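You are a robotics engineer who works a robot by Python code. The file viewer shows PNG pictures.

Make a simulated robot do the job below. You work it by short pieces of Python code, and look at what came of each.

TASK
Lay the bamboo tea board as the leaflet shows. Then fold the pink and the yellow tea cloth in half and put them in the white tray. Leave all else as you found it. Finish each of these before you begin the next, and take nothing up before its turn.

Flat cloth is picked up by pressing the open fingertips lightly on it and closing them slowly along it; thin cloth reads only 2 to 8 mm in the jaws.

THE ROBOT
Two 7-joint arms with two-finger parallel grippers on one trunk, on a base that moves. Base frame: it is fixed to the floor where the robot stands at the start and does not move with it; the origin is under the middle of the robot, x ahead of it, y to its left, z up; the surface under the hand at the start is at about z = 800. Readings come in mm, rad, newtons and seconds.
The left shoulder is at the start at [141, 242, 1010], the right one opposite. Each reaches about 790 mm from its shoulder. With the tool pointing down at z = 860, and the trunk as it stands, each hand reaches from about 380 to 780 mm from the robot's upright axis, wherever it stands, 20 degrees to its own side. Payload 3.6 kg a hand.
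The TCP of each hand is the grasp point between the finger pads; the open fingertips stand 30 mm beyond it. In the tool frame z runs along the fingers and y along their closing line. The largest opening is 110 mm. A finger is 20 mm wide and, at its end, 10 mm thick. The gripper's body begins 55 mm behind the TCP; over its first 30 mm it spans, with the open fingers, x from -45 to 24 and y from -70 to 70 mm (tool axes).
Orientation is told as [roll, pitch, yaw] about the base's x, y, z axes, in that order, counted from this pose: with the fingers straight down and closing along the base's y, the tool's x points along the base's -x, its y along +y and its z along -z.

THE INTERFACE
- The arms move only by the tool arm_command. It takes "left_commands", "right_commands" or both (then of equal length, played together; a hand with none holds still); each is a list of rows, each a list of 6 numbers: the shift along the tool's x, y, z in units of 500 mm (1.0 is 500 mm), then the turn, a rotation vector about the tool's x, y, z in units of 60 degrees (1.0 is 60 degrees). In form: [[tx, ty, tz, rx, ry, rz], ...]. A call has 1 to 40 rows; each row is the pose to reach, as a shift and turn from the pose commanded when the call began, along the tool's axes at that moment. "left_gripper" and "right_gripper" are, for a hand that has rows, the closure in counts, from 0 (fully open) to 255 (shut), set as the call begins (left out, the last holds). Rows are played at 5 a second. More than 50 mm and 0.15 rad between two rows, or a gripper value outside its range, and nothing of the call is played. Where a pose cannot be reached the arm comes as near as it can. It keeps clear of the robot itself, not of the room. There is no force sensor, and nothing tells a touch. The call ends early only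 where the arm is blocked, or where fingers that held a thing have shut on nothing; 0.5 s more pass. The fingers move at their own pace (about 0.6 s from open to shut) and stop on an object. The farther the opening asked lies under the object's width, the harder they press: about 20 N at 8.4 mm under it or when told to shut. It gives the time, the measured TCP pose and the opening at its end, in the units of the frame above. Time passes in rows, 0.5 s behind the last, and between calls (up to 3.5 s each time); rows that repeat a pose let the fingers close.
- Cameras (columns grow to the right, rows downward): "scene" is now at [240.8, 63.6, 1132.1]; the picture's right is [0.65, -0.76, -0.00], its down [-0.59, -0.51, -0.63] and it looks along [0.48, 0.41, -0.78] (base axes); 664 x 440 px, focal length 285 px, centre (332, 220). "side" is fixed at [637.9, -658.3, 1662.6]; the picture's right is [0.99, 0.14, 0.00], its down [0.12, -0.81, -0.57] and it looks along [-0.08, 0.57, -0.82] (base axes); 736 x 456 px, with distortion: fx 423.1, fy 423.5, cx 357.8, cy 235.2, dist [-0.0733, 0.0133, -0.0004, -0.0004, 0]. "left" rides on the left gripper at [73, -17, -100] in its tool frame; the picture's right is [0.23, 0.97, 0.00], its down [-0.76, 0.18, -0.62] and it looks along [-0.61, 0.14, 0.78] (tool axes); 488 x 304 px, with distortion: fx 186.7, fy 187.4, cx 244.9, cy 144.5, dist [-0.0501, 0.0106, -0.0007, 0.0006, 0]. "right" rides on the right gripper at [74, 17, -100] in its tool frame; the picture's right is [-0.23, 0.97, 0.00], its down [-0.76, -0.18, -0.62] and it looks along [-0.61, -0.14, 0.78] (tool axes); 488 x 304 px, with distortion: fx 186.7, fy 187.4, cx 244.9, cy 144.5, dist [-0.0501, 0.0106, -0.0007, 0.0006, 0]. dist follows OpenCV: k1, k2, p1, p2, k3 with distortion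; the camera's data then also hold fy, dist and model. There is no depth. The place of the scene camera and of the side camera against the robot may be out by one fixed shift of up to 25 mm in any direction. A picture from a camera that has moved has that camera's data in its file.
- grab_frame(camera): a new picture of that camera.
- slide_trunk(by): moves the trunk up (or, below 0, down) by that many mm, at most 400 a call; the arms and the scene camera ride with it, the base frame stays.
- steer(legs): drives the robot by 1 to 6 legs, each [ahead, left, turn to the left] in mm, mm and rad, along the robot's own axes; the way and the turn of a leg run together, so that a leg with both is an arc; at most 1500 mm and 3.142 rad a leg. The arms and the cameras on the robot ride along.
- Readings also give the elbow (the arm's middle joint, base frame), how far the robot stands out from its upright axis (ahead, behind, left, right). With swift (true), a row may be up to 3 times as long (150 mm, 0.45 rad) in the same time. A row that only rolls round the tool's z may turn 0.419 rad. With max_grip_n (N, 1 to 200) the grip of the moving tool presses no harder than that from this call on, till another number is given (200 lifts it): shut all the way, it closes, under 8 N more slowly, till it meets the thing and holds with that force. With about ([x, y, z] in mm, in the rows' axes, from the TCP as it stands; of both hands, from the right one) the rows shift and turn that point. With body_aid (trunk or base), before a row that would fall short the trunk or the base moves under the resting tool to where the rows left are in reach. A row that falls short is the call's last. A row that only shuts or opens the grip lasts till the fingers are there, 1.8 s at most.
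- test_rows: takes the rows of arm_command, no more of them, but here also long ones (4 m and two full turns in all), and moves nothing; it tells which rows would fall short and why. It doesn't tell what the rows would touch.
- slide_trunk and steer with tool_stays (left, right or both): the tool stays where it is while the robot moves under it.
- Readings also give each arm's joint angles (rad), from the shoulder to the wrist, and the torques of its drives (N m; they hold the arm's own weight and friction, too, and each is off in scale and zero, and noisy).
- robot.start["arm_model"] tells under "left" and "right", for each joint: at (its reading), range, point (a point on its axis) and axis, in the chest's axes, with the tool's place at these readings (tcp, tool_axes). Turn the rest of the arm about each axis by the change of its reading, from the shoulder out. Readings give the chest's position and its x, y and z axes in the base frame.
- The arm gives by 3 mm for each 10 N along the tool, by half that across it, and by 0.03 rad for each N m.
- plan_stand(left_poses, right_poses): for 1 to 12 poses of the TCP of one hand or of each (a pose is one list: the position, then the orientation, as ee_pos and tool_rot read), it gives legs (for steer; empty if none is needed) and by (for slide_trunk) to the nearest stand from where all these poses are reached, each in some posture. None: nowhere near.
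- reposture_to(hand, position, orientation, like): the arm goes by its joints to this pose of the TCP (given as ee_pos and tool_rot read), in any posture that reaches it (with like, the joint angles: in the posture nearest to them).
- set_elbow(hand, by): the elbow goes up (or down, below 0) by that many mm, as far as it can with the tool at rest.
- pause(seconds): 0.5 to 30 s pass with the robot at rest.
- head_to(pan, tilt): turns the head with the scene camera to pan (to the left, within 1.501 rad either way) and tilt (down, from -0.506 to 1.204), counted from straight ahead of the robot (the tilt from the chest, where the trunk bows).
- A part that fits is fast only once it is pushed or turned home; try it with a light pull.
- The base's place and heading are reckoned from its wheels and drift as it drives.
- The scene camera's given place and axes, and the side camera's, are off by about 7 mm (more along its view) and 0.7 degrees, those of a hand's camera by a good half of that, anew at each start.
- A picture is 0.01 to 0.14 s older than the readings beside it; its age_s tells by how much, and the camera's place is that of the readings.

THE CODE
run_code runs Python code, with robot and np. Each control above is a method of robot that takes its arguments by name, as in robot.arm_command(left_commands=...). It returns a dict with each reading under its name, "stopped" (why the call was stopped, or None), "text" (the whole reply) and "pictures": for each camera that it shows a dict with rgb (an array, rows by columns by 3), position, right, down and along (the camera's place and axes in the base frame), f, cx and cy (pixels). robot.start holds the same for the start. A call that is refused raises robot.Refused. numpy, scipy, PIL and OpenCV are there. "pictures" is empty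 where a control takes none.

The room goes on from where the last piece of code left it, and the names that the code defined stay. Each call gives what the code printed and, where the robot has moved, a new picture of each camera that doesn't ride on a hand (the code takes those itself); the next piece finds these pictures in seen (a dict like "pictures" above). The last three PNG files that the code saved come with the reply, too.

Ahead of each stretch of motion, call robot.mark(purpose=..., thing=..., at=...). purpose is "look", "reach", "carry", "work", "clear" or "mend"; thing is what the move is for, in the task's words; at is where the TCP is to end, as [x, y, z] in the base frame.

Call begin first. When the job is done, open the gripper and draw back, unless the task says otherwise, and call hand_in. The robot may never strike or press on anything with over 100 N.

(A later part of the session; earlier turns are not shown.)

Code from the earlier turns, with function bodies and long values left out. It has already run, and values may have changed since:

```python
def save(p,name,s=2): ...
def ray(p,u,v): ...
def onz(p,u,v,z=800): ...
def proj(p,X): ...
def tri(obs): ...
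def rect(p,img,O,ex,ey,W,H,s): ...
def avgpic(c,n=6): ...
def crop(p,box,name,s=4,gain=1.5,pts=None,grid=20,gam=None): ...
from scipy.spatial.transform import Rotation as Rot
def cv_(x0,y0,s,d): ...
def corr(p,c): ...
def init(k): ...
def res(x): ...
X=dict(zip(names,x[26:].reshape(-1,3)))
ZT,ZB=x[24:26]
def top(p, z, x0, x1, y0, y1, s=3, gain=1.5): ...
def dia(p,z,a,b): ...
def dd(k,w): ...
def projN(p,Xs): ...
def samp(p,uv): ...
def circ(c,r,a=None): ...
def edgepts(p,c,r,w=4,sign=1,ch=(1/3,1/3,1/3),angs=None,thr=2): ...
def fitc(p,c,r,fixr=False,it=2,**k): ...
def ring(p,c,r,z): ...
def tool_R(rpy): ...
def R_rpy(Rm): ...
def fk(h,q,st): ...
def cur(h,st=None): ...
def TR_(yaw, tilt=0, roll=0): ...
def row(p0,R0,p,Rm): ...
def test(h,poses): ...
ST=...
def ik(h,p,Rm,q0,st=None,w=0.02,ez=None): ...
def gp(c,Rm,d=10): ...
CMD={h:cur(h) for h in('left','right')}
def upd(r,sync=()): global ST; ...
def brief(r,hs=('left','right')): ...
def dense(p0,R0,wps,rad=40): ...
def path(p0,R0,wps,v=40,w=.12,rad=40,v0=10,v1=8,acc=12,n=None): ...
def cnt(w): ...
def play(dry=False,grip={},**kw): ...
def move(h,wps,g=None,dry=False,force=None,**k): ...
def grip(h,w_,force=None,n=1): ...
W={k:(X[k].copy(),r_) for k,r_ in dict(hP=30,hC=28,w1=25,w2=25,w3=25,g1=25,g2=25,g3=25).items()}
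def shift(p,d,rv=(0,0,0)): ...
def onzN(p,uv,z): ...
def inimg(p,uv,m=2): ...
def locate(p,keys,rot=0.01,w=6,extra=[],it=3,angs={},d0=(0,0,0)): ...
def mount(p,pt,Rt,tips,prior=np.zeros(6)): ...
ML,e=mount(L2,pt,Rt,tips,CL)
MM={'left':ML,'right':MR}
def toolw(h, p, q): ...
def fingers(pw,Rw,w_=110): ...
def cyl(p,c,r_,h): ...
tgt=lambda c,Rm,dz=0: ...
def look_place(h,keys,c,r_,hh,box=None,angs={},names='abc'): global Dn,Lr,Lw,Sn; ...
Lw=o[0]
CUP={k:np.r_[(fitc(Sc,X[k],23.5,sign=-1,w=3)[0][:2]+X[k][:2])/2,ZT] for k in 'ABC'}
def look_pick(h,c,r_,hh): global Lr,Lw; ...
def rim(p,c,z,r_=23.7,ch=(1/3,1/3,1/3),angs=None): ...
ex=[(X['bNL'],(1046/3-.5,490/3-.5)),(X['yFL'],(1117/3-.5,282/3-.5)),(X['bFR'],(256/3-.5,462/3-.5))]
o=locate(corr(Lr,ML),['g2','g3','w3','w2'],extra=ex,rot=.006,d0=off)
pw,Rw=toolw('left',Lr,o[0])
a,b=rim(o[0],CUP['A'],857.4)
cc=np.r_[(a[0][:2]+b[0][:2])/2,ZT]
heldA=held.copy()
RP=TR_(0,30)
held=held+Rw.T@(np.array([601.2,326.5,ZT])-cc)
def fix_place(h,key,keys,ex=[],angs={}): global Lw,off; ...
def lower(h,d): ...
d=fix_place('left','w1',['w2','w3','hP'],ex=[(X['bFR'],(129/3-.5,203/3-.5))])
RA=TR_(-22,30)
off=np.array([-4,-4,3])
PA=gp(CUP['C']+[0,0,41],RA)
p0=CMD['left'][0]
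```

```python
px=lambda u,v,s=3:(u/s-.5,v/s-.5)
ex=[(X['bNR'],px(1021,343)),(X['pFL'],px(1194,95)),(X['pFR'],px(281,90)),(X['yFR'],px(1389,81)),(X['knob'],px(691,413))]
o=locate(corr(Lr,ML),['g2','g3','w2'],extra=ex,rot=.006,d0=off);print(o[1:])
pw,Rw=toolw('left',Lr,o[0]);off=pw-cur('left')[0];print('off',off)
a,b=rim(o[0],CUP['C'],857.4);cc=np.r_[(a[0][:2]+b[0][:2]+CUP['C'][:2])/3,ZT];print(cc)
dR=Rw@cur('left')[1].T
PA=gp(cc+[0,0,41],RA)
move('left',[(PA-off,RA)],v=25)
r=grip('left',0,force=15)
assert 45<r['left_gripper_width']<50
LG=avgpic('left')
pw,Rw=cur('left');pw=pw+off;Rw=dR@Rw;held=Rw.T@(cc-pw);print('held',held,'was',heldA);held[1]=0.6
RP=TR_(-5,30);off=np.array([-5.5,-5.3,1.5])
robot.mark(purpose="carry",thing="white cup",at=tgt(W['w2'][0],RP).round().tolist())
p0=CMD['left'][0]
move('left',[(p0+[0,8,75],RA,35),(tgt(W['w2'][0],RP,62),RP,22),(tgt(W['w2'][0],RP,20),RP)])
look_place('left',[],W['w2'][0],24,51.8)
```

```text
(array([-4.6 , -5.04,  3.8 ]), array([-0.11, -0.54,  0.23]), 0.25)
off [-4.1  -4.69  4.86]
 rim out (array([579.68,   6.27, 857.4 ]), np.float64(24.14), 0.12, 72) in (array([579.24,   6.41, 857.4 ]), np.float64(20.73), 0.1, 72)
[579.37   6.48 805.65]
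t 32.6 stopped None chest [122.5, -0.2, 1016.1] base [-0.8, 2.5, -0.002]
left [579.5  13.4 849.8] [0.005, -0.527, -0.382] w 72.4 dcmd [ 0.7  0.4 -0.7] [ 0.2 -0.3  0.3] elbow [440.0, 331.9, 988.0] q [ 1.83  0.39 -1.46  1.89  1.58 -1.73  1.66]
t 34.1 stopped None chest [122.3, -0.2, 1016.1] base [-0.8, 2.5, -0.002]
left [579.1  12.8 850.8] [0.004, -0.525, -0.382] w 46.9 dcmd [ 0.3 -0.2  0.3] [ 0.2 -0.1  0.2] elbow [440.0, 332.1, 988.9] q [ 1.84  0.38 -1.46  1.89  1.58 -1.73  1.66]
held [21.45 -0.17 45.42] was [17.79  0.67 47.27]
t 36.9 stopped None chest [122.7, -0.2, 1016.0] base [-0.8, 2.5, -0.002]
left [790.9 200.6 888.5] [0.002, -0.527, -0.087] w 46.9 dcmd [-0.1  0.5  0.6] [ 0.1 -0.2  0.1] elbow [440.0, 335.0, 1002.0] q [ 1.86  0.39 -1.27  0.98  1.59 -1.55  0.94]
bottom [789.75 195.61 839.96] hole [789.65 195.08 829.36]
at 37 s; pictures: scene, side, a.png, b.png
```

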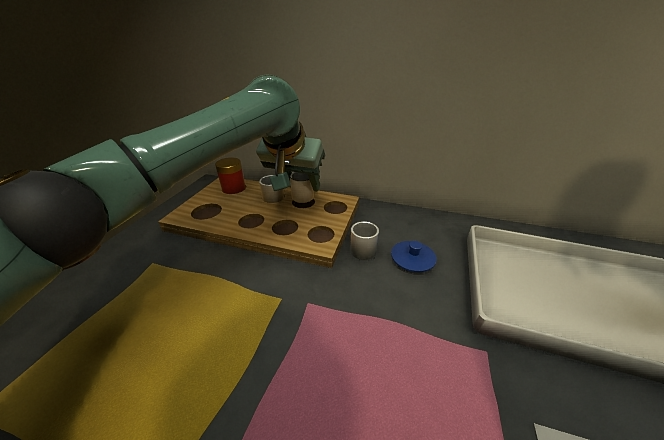

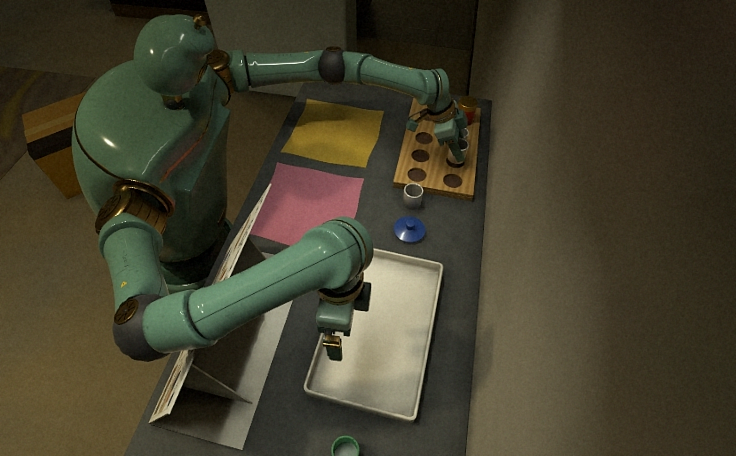

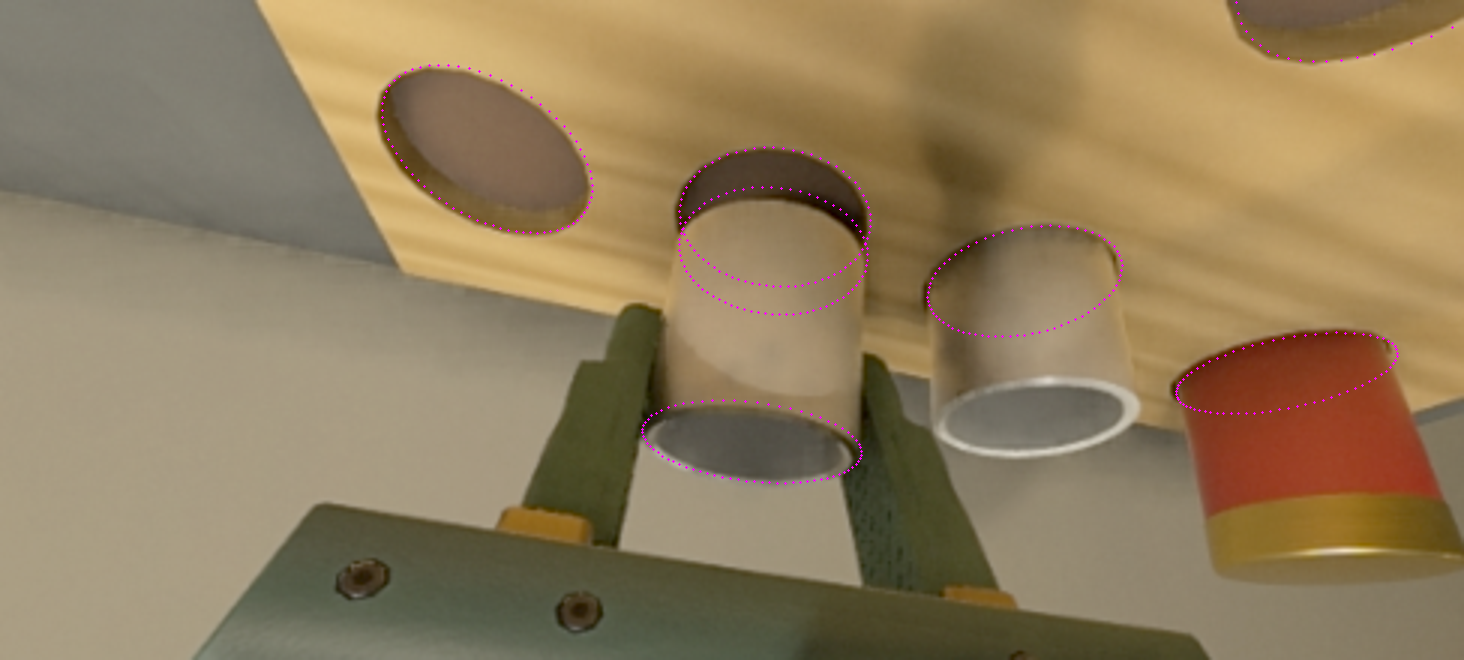

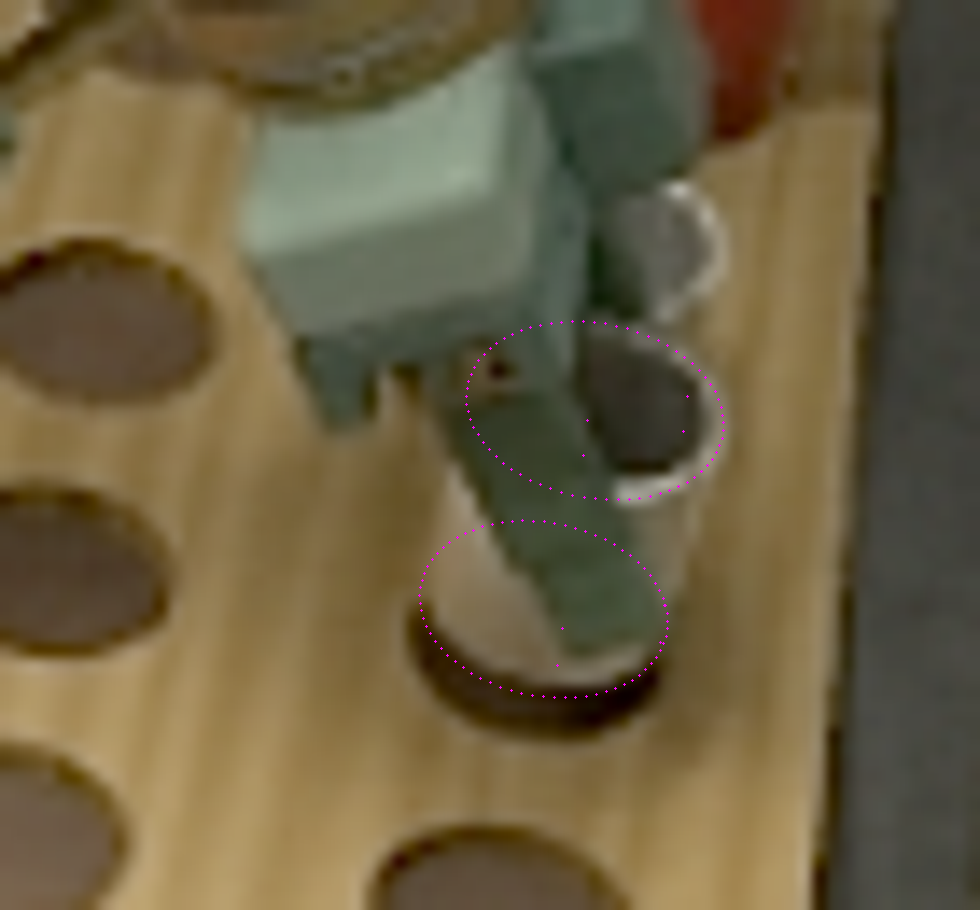

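```python
d=fix_place('left','w2',['w3'],ex=[(X['bFR'],px(403,273))])
lower('left',d*[.7,1,1]+[0,0,-.3])
look_place('left',[],W['w2'][0],24,51.8)
```

```text
(array([-5.41, -5.57,  1.41]), array([0.54, 0.13, 0.05]), 0.1)
off [-5.53 -5.06  1.26] bottom [789.6  196.33 839.71] to go [  0.05  -1.25 -20.36]
t 37.8 stopped None chest [123.1, -0.0, 1016.1] base [-0.8, 2.5, -0.002]
left [791.6 199.3 867.9] [0.002, -0.525, -0.087] w 46.9 dcmd [0.6 0.4 0.6] [ 0.1 -0.1  0.1] elbow [439.1, 335.1, 990.9] q [ 1.83  0.39 -1.28  0.98  1.55 -1.51  0.93]
bottom [790.31 194.57 819.11] hole [789.65 195.08 829.36]
at 38 s; pictures: scene, side, a.png, b.png
```

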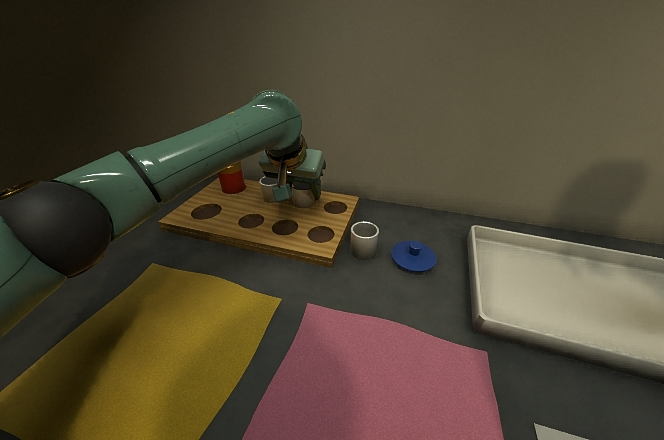

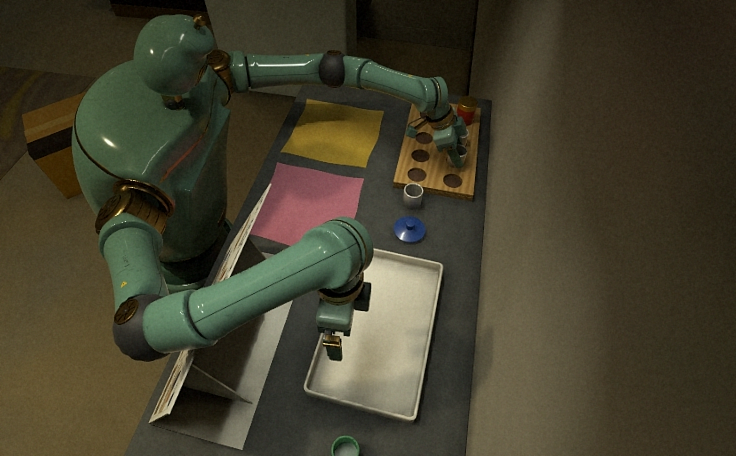

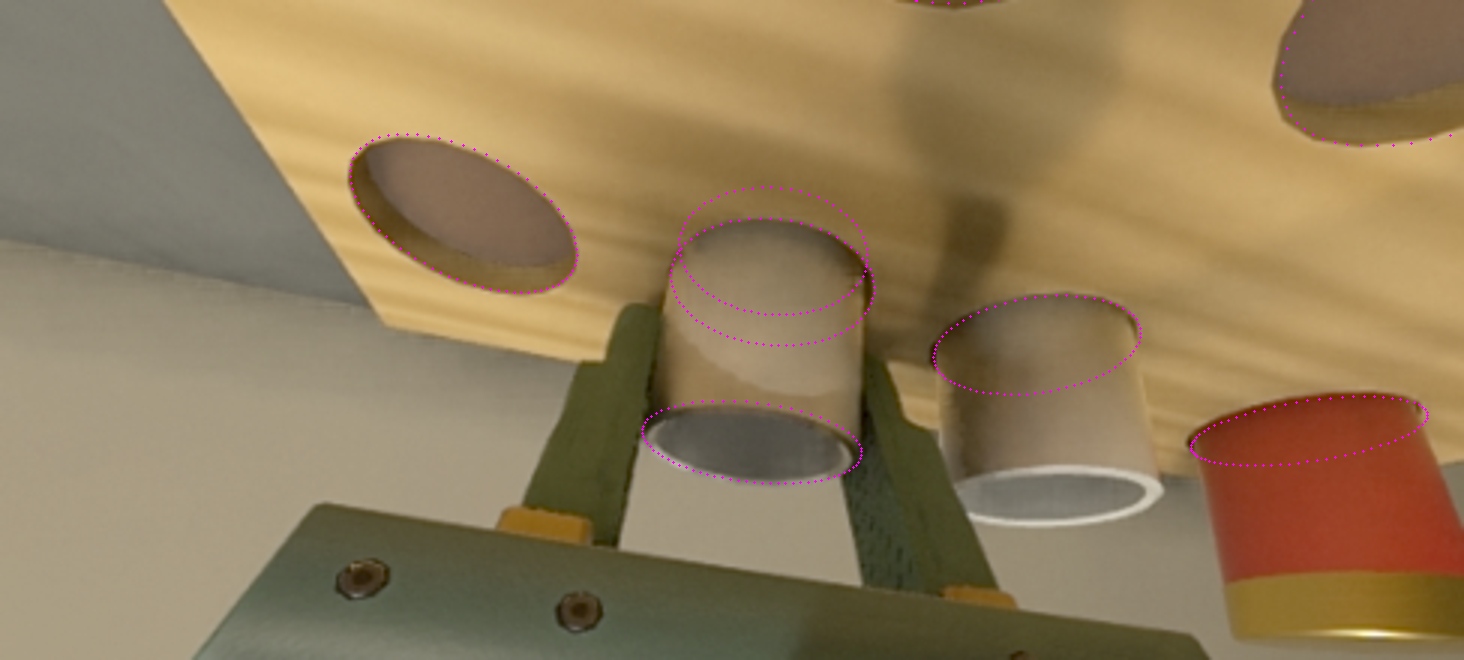

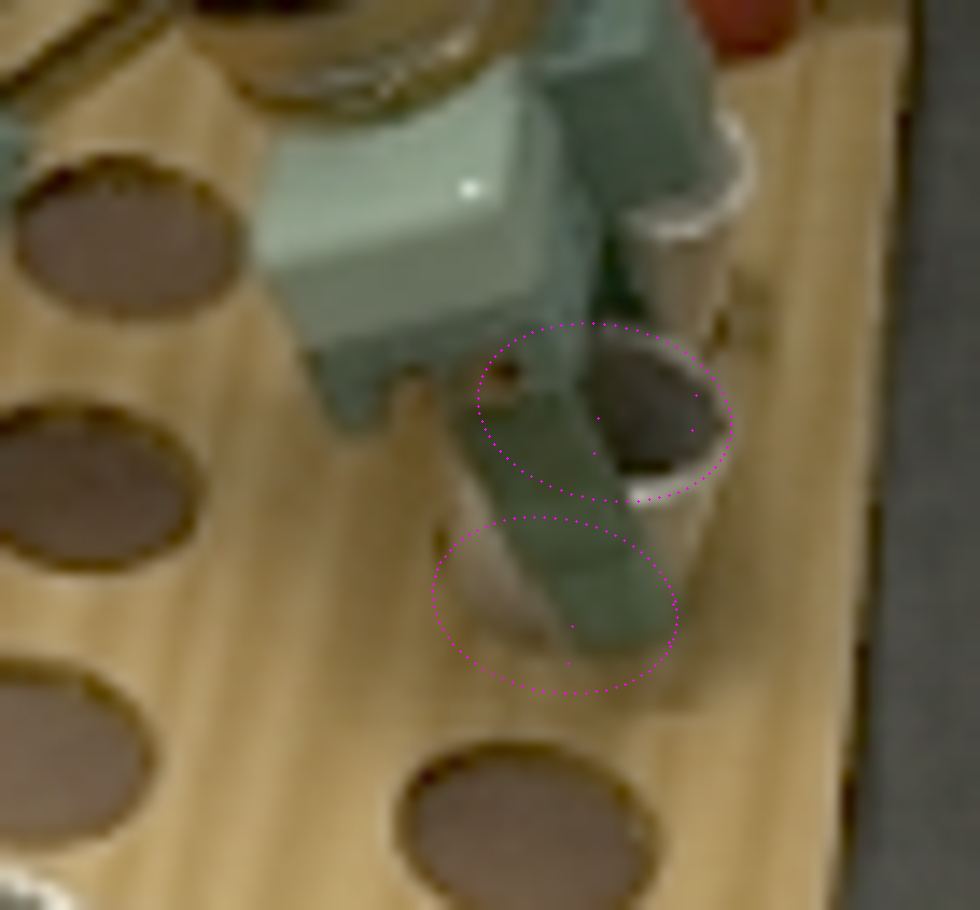

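```python
RA=TR_(-32,30);off=np.array([-5,-4.5,3])
PA=gp(CUP['B']+[0,0,43],RA)
p0=CMD['left'][0]
robot.mark(purpose="clear",thing="white cup",at=(p0-RP[:,2]*55).round().tolist())
grip('left',57)
move('left',[(p0-RP[:,2]*55,RP)],v1=30)
robot.mark(purpose="reach",thing="white cup",at=(PA-off).round().tolist())
move('left',[(PA-off-RA[:,2]*80,RA,30),(PA-off-RA[:,2]*50,RA)],g=63,v0=30)
look_pick('left',CUP['B'],24,51.8)
```

```text
t 38.4 stopped None chest [122.9, -0.0, 1016.2] base [-0.8, 2.5, -0.002]
left [791.2 199.  867.9] [0.002, -0.525, -0.087] w 57.0 dcmd [0.2 0.1 0.6] [ 0.1 -0.1  0.1] elbow [439.1, 335.1, 990.9] q [ 1.83  0.39 -1.28  0.99  1.55 -1.51  0.93]
t 39.6 stopped None chest [123.0, -0.0, 1016.1] base [-0.8, 2.5, -0.002]
left [763.4 202.1 916. ] [0.003, -0.527, -0.089] w 57.0 dcmd [-0.2  0.8  1.1] [ 0.1 -0.2 -0. ] elbow [431.0, 361.0, 1010.1] q [ 1.89  0.48 -1.26  1.17  1.64 -1.66  1.07]
t 41.4 stopped None chest [122.6, -0.3, 1017.5] base [-0.8, 2.5, -0.002]
left [661.   70.6 897.1] [0.003, -0.524, -0.553] w 63.0 dcmd [ 0.4 -0.1 -0.5] [ 0.1 -0.1  0.4] elbow [430.0, 359.1, 993.0] q [ 1.83  0.47 -1.28  1.61  1.71 -1.64  1.05]
at 41 s; pictures: scene, side, a.png
```

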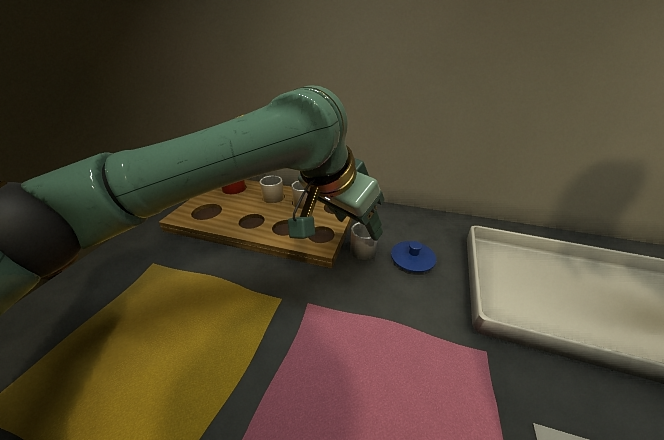

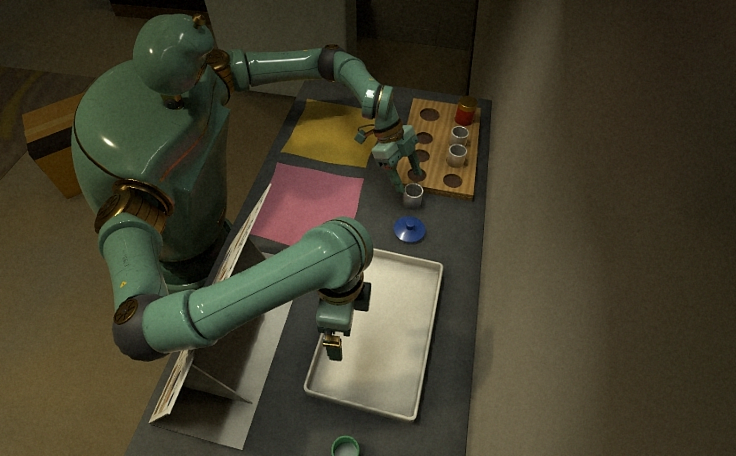

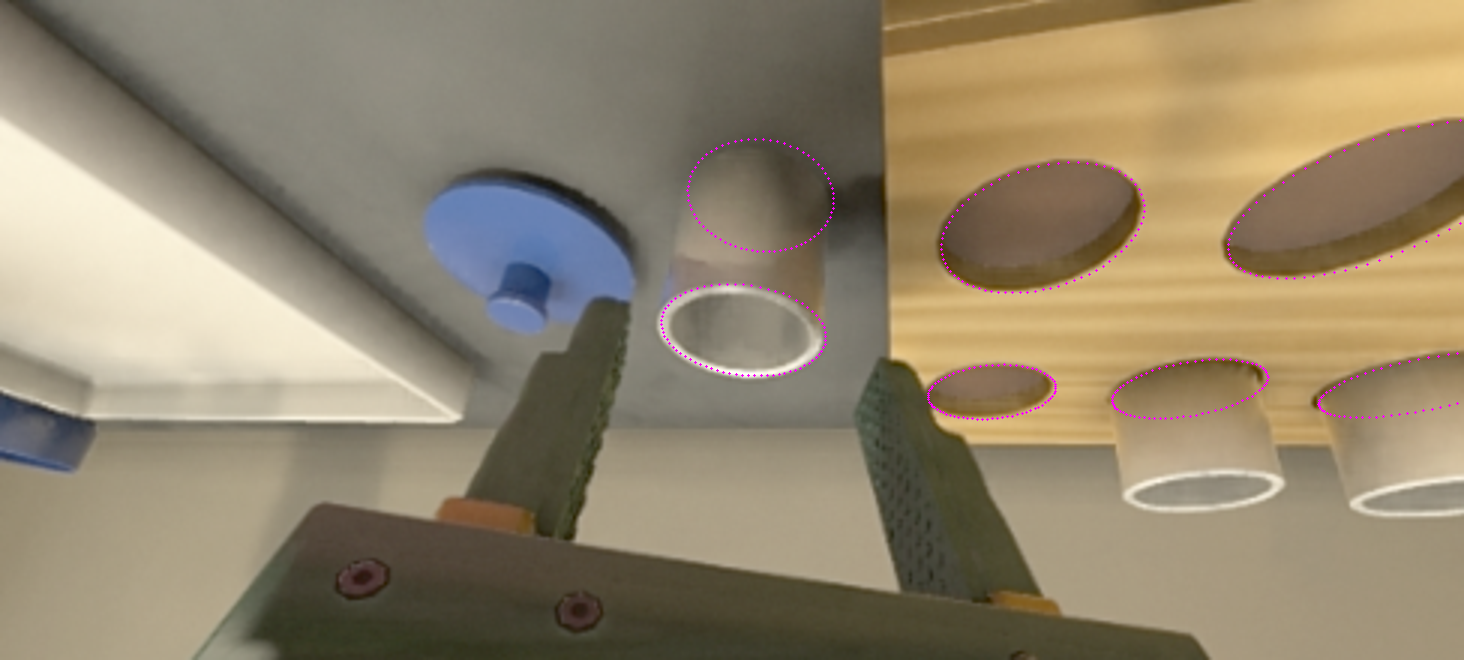

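```python
ex=[(X['bNR'],px(884,57)),(X['knob'],px(516,314))]
o=locate(corr(Lr,ML),['g2','g3','w3'],extra=ex,rot=.006,d0=off);print(o[1:]);LB=o[0]
pw,Rw=toolw('left',Lr,o[0]);off=pw-cur('left')[0];print('off',off)
a,b=rim(o[0],CUP['B'],857.4);cc=np.r_[(a[0][:2]+b[0][:2]+CUP['B'][:2])/3,ZT];print(cc)
dR=Rw@cur('left')[1].T
PA=gp(cc+[0,0,43],RA)
move('left',[(PA-off,RA)],v=25)
r=grip('left',0,force=15)
assert 45<r['left_gripper_width']<50
pw,Rw=cur('left');pw=pw+off;Rw=dR@Rw;held=Rw.T@(cc-pw);print('held',held);held[1]=0.3
RP=TR_(-10,30);off=np.array([-5.6,-5,1.5])
robot.mark(purpose="carry",thing="white cup",at=tgt(W['w3'][0],RP).round().tolist())
p0=CMD['left'][0]
move('left',[(p0+[0,0,58],RA,22),(tgt(W['w3'][0],RP,48),RP,18),(tgt(W['w3'][0],RP,20),RP)])
look_place('left',[],W['w3'][0],24,51.8)
```

```text
(array([-4.52, -4.38,  2.83]), array([ 0.14, -0.18,  0.26]), 0.19)
off [-4.21 -3.8   3.05]
 rim out (array([682.57,  49.89, 857.4 ]), np.float64(24.07), 0.12, 72) in (array([682.29,  49.99, 857.4 ]), np.float64(20.66), 0.1, 72)
[681.97  50.06 805.65]
t 42.6 stopped None chest [122.5, -0.2, 1017.5] base [-0.8, 2.5, -0.002]
left [682.1  55.8 854.6] [0.002, -0.525, -0.553] w 63.0 dcmd [ 0.2 -0.7  0.3] [ 0.  -0.1  0.4] elbow [435.1, 337.8, 968.9] q [ 1.75  0.4  -1.29  1.5   1.6  -1.55  0.97]
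t 43.8 stopped None chest [122.2, -0.1, 1017.6] base [-0.8, 2.5, -0.002]
left [682.2  56.8 855.3] [0.009, -0.531, -0.564] w 47.6 dcmd [0.3 0.3 1. ] [ 0.2 -0.6 -0.1] elbow [434.9, 339.0, 969.1] q [ 1.75  0.41 -1.29  1.5   1.59 -1.55  0.96]
held [22.49 -1.   47.91]
t 45.7 stopped None chest [122.5, -0.2, 1017.5] base [-0.8, 2.5, -0.002]
left [784.4 128.  891. ] [0.002, -0.531, -0.175] w 47.6 dcmd [-0.1 -0.1  0.4] [ 0.  -0.4  0. ] elbow [449.0, 296.8, 1003.1] q [ 1.86  0.27 -1.27  0.96  1.57 -1.56  0.96]
bottom [783.66 122.54 839.8 ] hole [783.33 122.63 829.36]
at 46 s; pictures: scene, side, a.png, b.png
```

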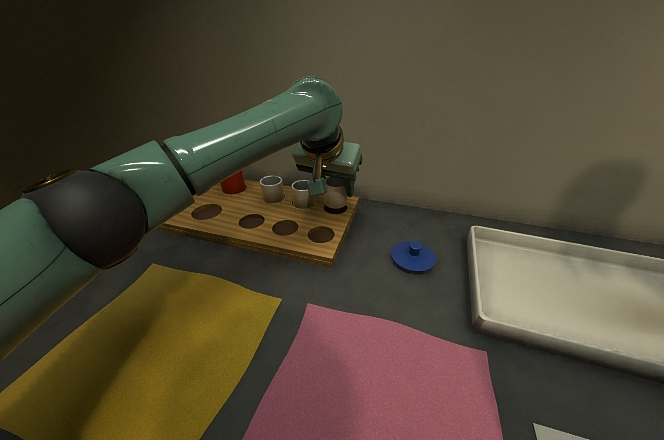

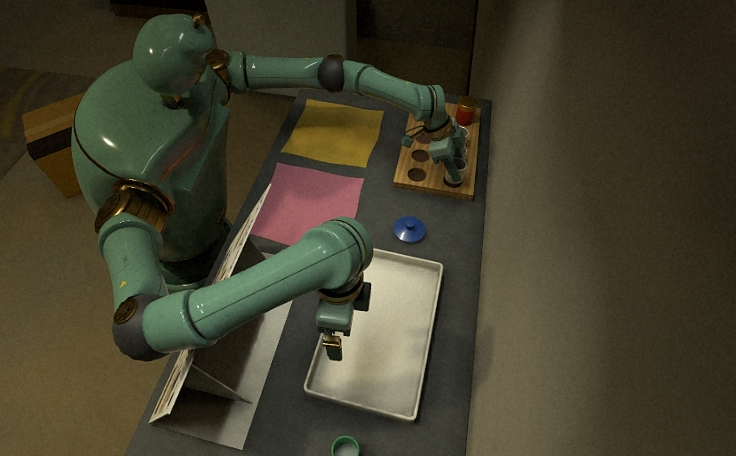

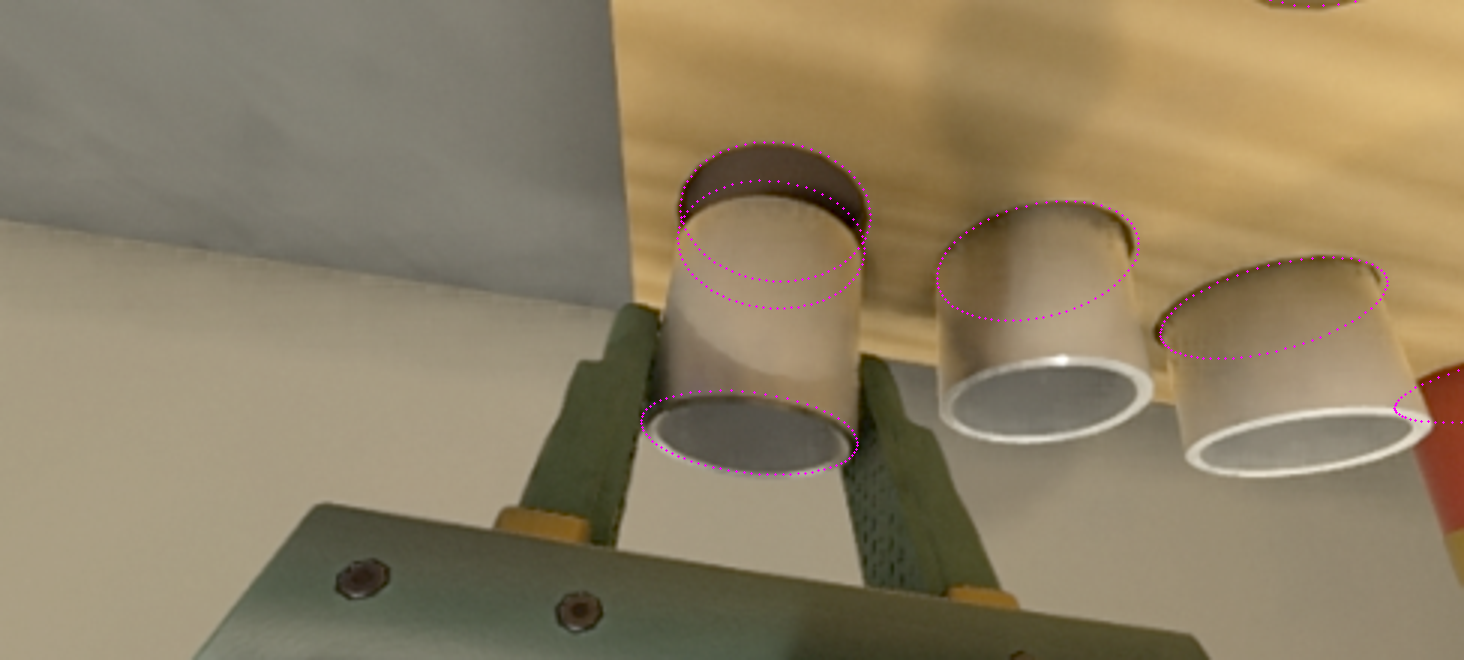

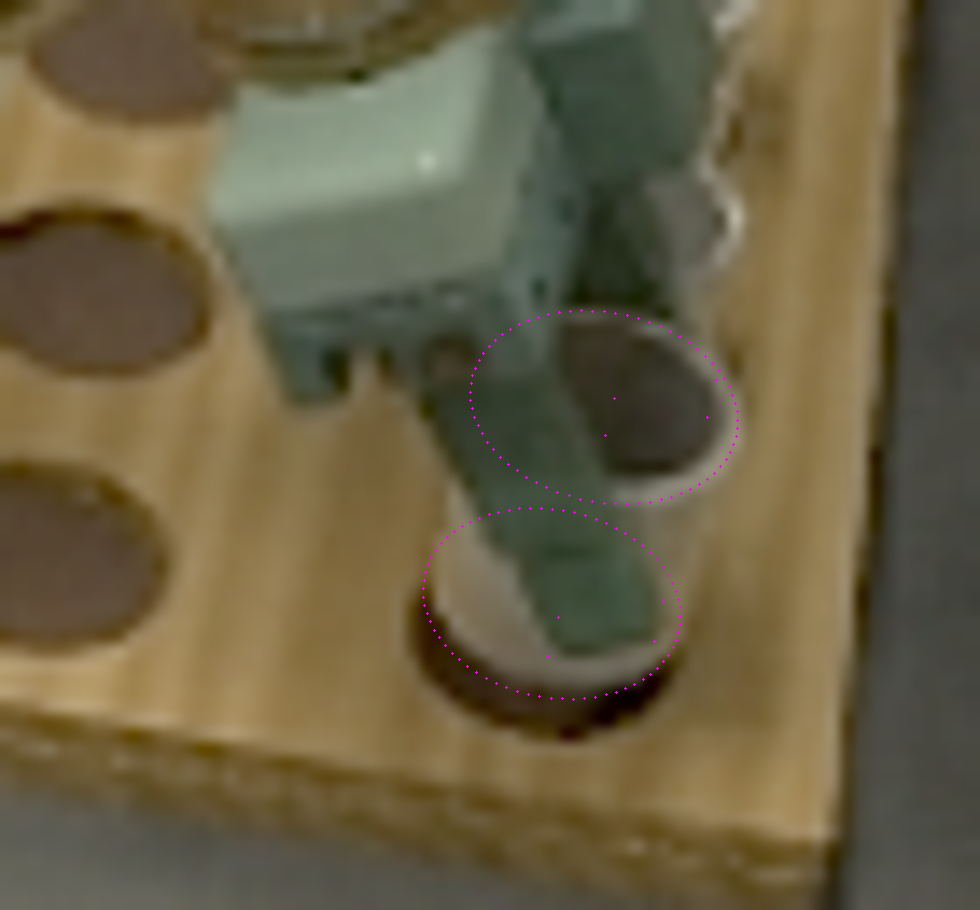

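```python
lower('left',np.array([-.8,-.3,-21]))
look_place('left',[],W['w3'][0],24,51.8)
```

```text
t 46.7 stopped None chest [122.6, -0.2, 1017.5] base [-0.8, 2.5, -0.002]
left [783.6 128.  870.5] [0.002, -0.531, -0.175] w 47.6 dcmd [-0.1  0.2  0.9] [ 0.  -0.4  0. ] elbow [448.2, 300.1, 992.2] q [ 1.83  0.28 -1.28  0.98  1.53 -1.52  0.96]
bottom [782.86 122.54 819.3 ] hole [783.33 122.63 829.36]
at 47 s; pictures: scene, side, a.png, b.png
```

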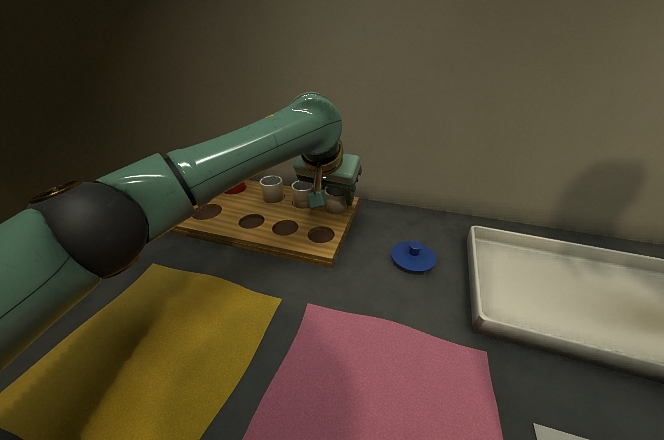

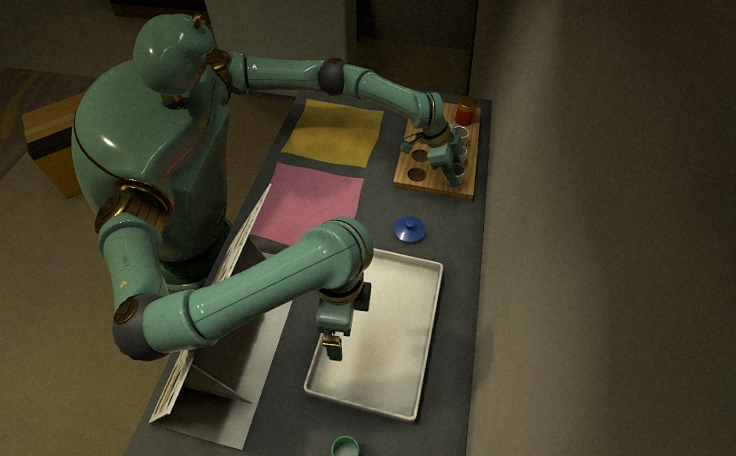

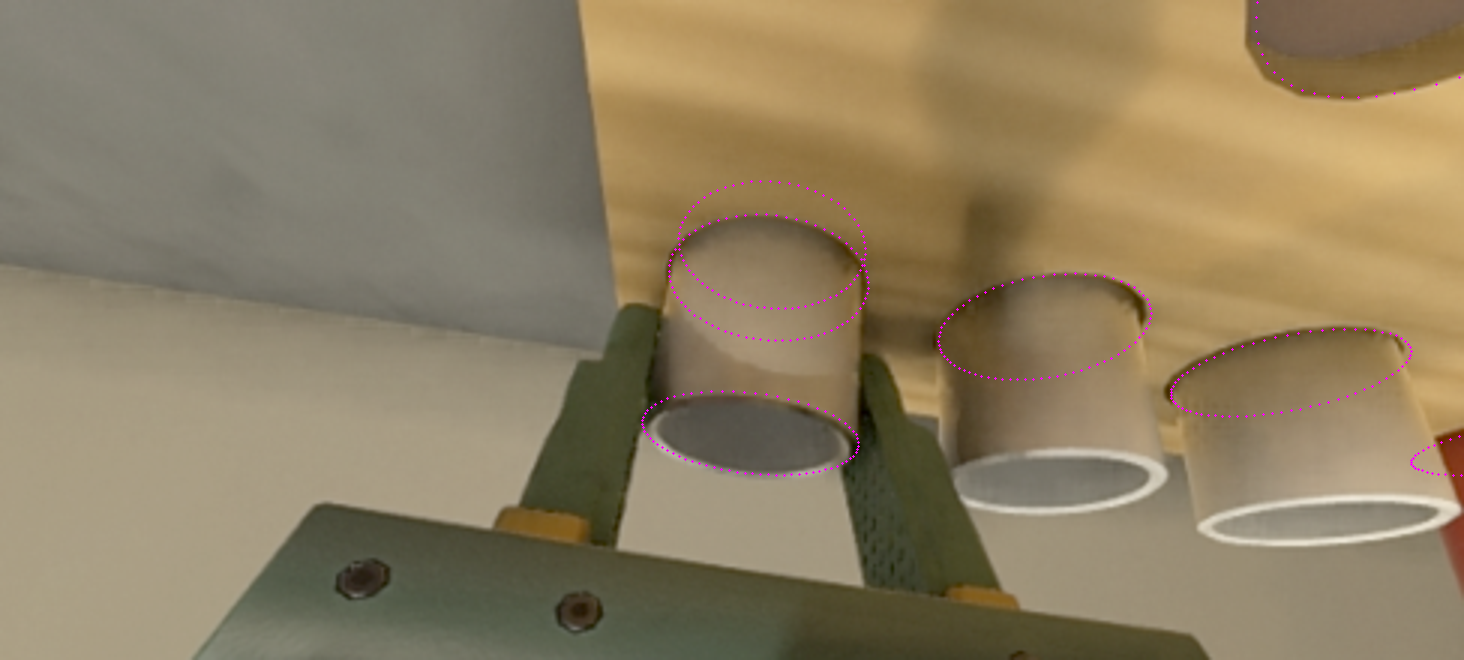

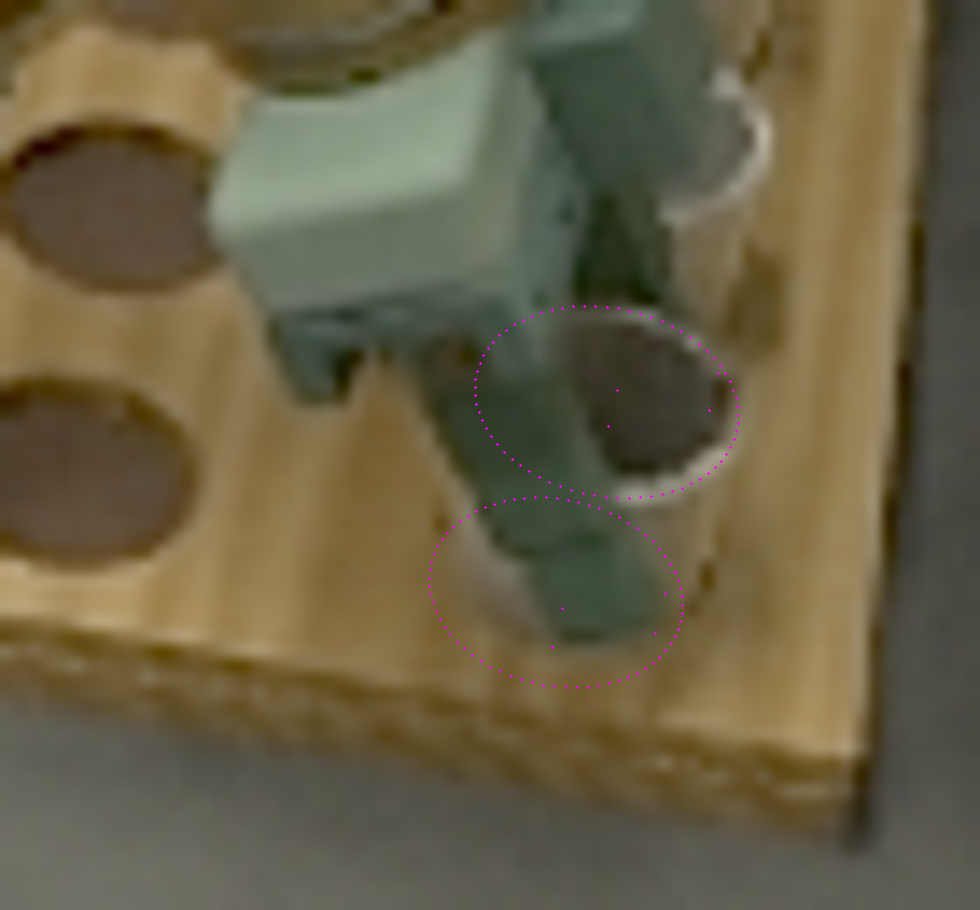

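```python
def fake(bx,by,hd,z,tilt=0,cx=0):
    Rz=Rot.from_euler('z',hd,degrees=True).as_matrix();Cm=Rz@Rot.from_euler('y',tilt).as_matrix()
    return {'chest position':np.array([bx,by,z])+Rz@[cx,0,0],'chest axes':Cm.T}
LF=np.array([[408,-160,1070],[374,-585,1070],[222,-572,805],[256,-147,805]],float)
_u,_v=np.meshgrid(np.linspace(0,1,30),np.linspace(0,1,20))
LFP=((LF[0]+(LF[1]-LF[0])*_u[...,None])*(1-_v[...,None])+(LF[3]+(LF[2]-LF[3])*_u[...,None])*_v[...,None]).reshape(-1,3)
from scipy.spatial import cKDTree
LT=cKDTree(LFP)
def armclear(pts,tree=None):
    A=np.vstack([np.linspace(pts[i],pts[i+1],12) for i in range(1,7)]);return (tree or LT).query(A)[0].min()
TG=dict(pot=([748,-592,855],38),G1=([605,-554,848],30),G2=([515,-650,848],30),G3=([606,-694,848],36),hP=([713,381,868],38),g1=([701,276,862],30),g3=([688,131,862],30),lid=([682,-38,830],15),lidP=([713,381,900],30))
q_=np.array(ST['right_joint angles'])
for bx,by,hd,z in [(80,55,45,1170),(80,40,40,1150),(90,30,50,1170),(70,20,55,1170)]:
    st=fake(bx,by,hd,z);sh=fk('right',q_,st)[0][1];print(bx,by,hd,z,'shoulder',sh.round())
    for k,(c,t) in TG.items():
        yaw=np.degrees(np.arctan2(c[1]-sh[1],c[0]-sh[0]));Rm=TR_(yaw,t);p_=gp(c,Rm);wr=p_-190*Rm[:,2]
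        D=np.linalg.norm(wr-sh);ez=(wr[2]+sh[2])/2+.6*np.sqrt(max(0,303**2-D*D/4))
        q,e,pts=ik('right',p_,Rm,[2,.8,-1.6,1.0,-1.6,1.4,2],st=st,ez=ez)
        print('  ',k,round(yaw),round(D),q,round(e,1),pts[3].round(),'clear',armclear(pts).round())
```

```text
80 55 45 1170 shoulder [ 265. -102. 1170.]
   pot -45 587 [ 2.95  1.86 -2.55  0.09 -2.22  0.79  2.98] 15.1 [ 486. -310. 1094.] clear 48.0
   G1 -53 489 [ 2.38  2.53 -1.63  1.27 -2.84  1.53  2.98] 54.6 [ 292. -361.  995.] clear 8.0
   G2 -65 524 [ 2.29  2.55 -1.45  1.03 -2.84  1.45  2.98] 42.2 [ 275. -373. 1013.] clear 7.0
   G3 -60 588 [ 2.41  1.97 -1.33  0.05 -2.84  0.83  2.95] 12.6 [ 427. -362. 1103.] clear 43.0
   hP 47 555 [ 1.3  -0.02 -0.55  0.05 -2.84  0.86  2.94] 42.9 [ 466.  130. 1111.] clear 165.0
   g1 41 496 [ 0.86  0.54 -0.64  1.23 -2.84  1.55  2.98] 50.7 [ 526.  -46. 1006.] clear 83.0
   g3 29 406 [ 0.35  0.8  -0.17  1.7  -2.84  1.69  2.98] 76.0 [ 493. -186.  973.] clear 10.0
   lid 9 399 [-0.09  0.9   0.28  1.74 -2.84  1.94  2.98] 66.8 [ 448. -271.  980.] clear 3.0
   lidP 47 568 [ 1.39 -0.02 -0.62  0.05 -2.84  1.12  2.86] 30.3 [ 467.  134. 1137.] clear 168.0
80 40 40 1150 shoulder [ 250. -133. 1150.]
   pot -43 571 [ 1.12  1.48 -2.55  0.42 -0.28  0.57  2.98] 27.6 [ 472. -350. 1109.] clear 55.0
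   G1 -50 469 [ 2.41  2.47 -1.72  1.39 -2.84  1.62  2.98] 58.9 [ 275. -394.  978.] clear 9.0
   G2 -63 498 [ 2.31  2.53 -1.53  1.22 -2.84  1.56  2.98] 49.4 [ 245. -402.  991.] clear 6.0
   G3 -58 565 [ 2.49  2.18 -1.62  0.68 -2.84  1.19  2.98] 28.0 [ 354. -401. 1026.] clear 7.0
   hP 48 582 [ 1.34 -0.12 -0.58  0.05 -2.84  0.87  2.94] 18.2 [ 449.  105. 1103.] clear 147.0
   g1 42 521 [ 1.01  0.39 -0.76  1.07 -2.84  1.53  2.98] 39.5 [ 515.  -40. 1010.] clear 73.0
   g3 31 427 [ 0.62  0.74 -0.43  1.6  -2.84  1.72  2.98] 68.9 [ 502. -185.  972.] clear 11.0
   lid 12 410 [ 0.22  0.93 -0.04  1.69 -2.84  1.98  2.98] 60.5 [ 464. -280.  974.] clear 9.0
   lidP 48 596 [ 1.42 -0.12 -0.63  0.05 -2.84  1.11  2.86] 4.5 [ 450.  107. 1127.] clear 150.0
90 30 50 1170 shoulder [ 288. -111. 1170.]
   pot -46 565 [ 2.75  1.89 -1.7   0.05 -2.84  0.82  2.95] 33.7 [ 507. -324. 1104.] clear 59.0
   G1 -54 470 [ 2.31  2.55 -1.56  1.2  -2.84  1.58  2.98] 68.8 [ 325. -376. 1008.] clear 8.0
   G2 -67 508 [ 2.22  2.55 -1.37  0.9  -2.84  1.46  2.98] 58.8 [ 314. -388. 1028.] clear 4.0
   G3 -61 570 [ 2.25  2.05 -1.17  0.05 -2.84  0.85  2.94] 29.1 [ 444. -374. 1102.] clear 47.0
   hP 49 546 [ 1.3   0.03 -0.54  0.05 -2.84  0.87  2.93] 51.1 [ 481.  129. 1110.] clear 149.0
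   g1 43 485 [ 0.8   0.6  -0.58  1.29 -2.84  1.57  2.98] 54.4 [ 546.  -57. 1001.] clear 72.0
   g3 31 392 [ 0.22  0.82 -0.04  1.77 -2.84  1.7   2.98] 79.2 [ 510. -198.  968.] clear 9.0
   lid 10 379 [ 1.81  1.37 -2.55  1.31 -1.16  0.85  2.98] 150.9 [ 571. -244. 1165.] clear 103.0
   lidP 49 559 [ 1.39  0.03 -0.62  0.05 -2.84  1.13  2.85] 38.4 [ 482.  133. 1137.] clear 153.0
70 20 55 1170 shoulder [ 279. -103. 1170.]
   pot -46 576 [ 2.5   2.13 -1.54  0.46 -2.84  1.02  2.98] 23.7 [ 458. -334. 1057.] clear 18.0
   G1 -54 480 [ 2.28  2.55 -1.49  1.1  -2.84  1.55  2.98] 68.0 [ 336. -369. 1015.] clear 4.0
   G2 -67 518 [ 2.19  2.55 -1.3   0.79 -2.84  1.41  2.98] 57.2 [ 326. -382. 1036.] clear 6.0
   G3 -61 581 [ 2.16  2.12 -1.06  0.05 -2.84  0.84  2.95] 19.4 [ 436. -365. 1103.] clear 45.0
   hP 48 546 [ 1.3   0.13 -0.51  0.05 -2.84  0.87  2.93] 51.3 [ 476.  133. 1110.] clear 158.0
   g1 42 486 [ 0.74  0.67 -0.49  1.29 -2.84  1.57  2.98] 54.1 [ 539.  -53. 1002.] clear 77.0
   g3 30 395 [ 0.12  0.84  0.1   1.76 -2.84  1.7   2.98] 78.6 [ 502. -193.  969.] clear 3.0
   lid 9 385 [ 1.81  1.45 -2.55  1.25 -1.17  0.89  2.98] 149.2 [ 564. -232. 1159.] clear 100.0
   lidP 48 558 [ 1.39  0.13 -0.6   0.05 -2.84  1.13  2.85] 38.6 [ 478.  137. 1137.] clear 161.0
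at 47 s; pictures: none, as the robot has not moved
```

```python
for bx,by,hd,z in [(80,55,45,1170),(80,40,35,1170),(90,30,50,1190)]:
    st=fake(bx,by,hd,z);sh=fk('right',q_,st)[0][1];print(bx,by,hd,z,'shoulder',sh.round())
    for k,(c,t) in TG.items():
        yaw=np.degrees(np.arctan2(c[1]-sh[1],c[0]-sh[0]));Rm=TR_(yaw,t);p_=gp(c,Rm);wr=p_-190*Rm[:,2]
        D=np.linalg.norm(wr-sh);ez=(wr[2]+sh[2])/2+.7*np.sqrt(max(0,303**2-D*D/4))
        best=None
        for sd in ([1.85,.5,-1.24,.98,1.58,-1.55,.9],[1.2,1.3,-1.24,.98,1.58,-1.55,.9],[.5,1.2,-.5,.98,2,-1.55,.9]):
            q,e,pts=ik('right',p_,Rm,sd,st=st,ez=ez);sc=e+abs(pts[3][2]-ez)/20
            if best is None or sc<best[0]-.2: best=(sc,q,e,pts)
        _,q,e,pts=best
        print('  ',k,round(yaw),round(D),q,round(e,1),pts[3].round(),'clear',armclear(pts).round())
```

```text
80 55 45 1170 shoulder [ 265. -102. 1170.]
   pot -45 587 [ 1.27  1.68 -2.55  0.66  2.64 -0.37  0.42] 0.0 [ 469. -339. 1152.] clear 91.0
   G1 -53 489 [ 1.15  2.18 -2.12  1.45  1.41 -0.53  1.49] 0.0 [ 349. -400. 1221.] clear 85.0
   G2 -65 524 [ 1.31  2.31 -2.28  1.23  1.69 -0.52  1.19] 0.0 [ 302. -412. 1202.] clear 37.0
   G3 -60 588 [ 1.65  2.03 -2.55  0.64  2.15 -0.53  0.64] 0.1 [ 381. -391. 1136.] clear 55.0
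   hP 47 555 [ 1.69  0.25 -2.52  0.99  1.71 -0.45  1.08] 0.0 [ 526.   71. 1183.] clear 165.0
   g1 41 496 [ 1.84  0.5  -2.55  1.4   1.52 -0.58  1.37] 0.0 [ 557.   -1. 1221.] clear 157.0
   g3 29 406 [ 1.94  0.95 -2.55  1.86  1.13 -0.86  1.8 ] 0.2 [ 572. -139. 1219.] clear 131.0
   lid 9 399 [ 2.    1.42 -2.55  1.89  1.45 -1.09  1.57] 0.5 [ 529. -270. 1175.] clear 106.0
   lidP 47 568 [ 1.73  0.23 -2.48  0.88  2.2  -0.68  0.72] 0.0 [ 520.   77. 1196.] clear 168.0
80 40 35 1170 shoulder [ 234. -147. 1170.]
   pot -41 578 [-0.89  1.62 -0.08  0.77  2.04 -0.44  0.77] 0.0 [ 435. -387. 1155.] clear 90.0
   G1 -48 474 [ 0.88  1.98 -1.82  1.52  1.32 -0.55  1.6 ] 0.0 [ 339. -437. 1228.] clear 83.0
   G2 -61 499 [ 1.14  2.13 -2.1   1.39  1.49 -0.53  1.41] 0.0 [ 282. -453. 1216.] clear 34.0
   G3 -56 567 [ 1.35  1.84 -2.31  0.89  1.9  -0.45  0.91] 0.0 [ 356. -436. 1165.] clear 64.0
   hP 48 607 [ 1.29 -0.13 -1.22  0.19  1.27 -0.82  0.36] 3.7 [ 439.   79. 1095.] clear 148.0
   g1 42 547 [ 1.72  0.19 -2.49  1.07  1.93 -0.56  0.95] 0.0 [ 513.   -4. 1194.] clear 145.0
   g3 31 453 [ 1.89  0.58 -2.55  1.64  1.27 -0.66  1.65] 0.1 [ 541. -124. 1232.] clear 139.0
   lid 14 434 [ 1.9   0.99 -2.55  1.73  1.58 -0.87  1.44] 0.2 [ 529. -248. 1208.] clear 125.0
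   lidP 48 620 [ 1.38 -0.13 -1.34  0.19  1.5  -1.05  0.41] 15.5 [ 442.   82. 1120.] clear 152.0
90 30 50 1190 shoulder [ 288. -111. 1190.]
   pot -46 571 [ 1.51  1.91 -2.5   0.84  1.85 -0.39  0.95] 0.0 [ 460. -372. 1172.] clear 111.0
   G1 -54 476 [ 1.22  2.28 -2.24  1.52  1.23 -0.52  1.68] 0.0 [ 364. -411. 1237.] clear 96.0
   G2 -67 514 [ 1.35  2.43 -2.36  1.29  1.52 -0.49  1.35] 0.0 [ 313. -422. 1218.] clear 45.0
   G3 -61 576 [ 1.58  2.17 -2.55  0.79  1.96 -0.43  0.83] 0.0 [ 388. -406. 1164.] clear 76.0
   hP 49 552 [ 1.67  0.31 -2.54  1.02  1.59 -0.41  1.2 ] 0.0 [ 543.   71. 1195.] clear 165.0
   g1 43 491 [ 1.8   0.56 -2.55  1.43  1.39 -0.58  1.48] 0.1 [ 579.   -2. 1229.] clear 160.0
   g3 31 399 [ 1.9   1.01 -2.55  1.89  1.04 -0.89  1.88] 0.3 [ 598. -140. 1225.] clear 142.0
   lid 10 387 [ 1.95  1.5  -2.55  1.94  1.35 -1.09  1.65] 0.5 [ 554. -276. 1182.] clear 120.0
   lidP 49 562 [ 1.71  0.3  -2.5   0.93  2.12 -0.63  0.78] 0.0 [ 540.   74. 1211.] clear 168.0
at 47 s; pictures: none, as the robot has not moved
```

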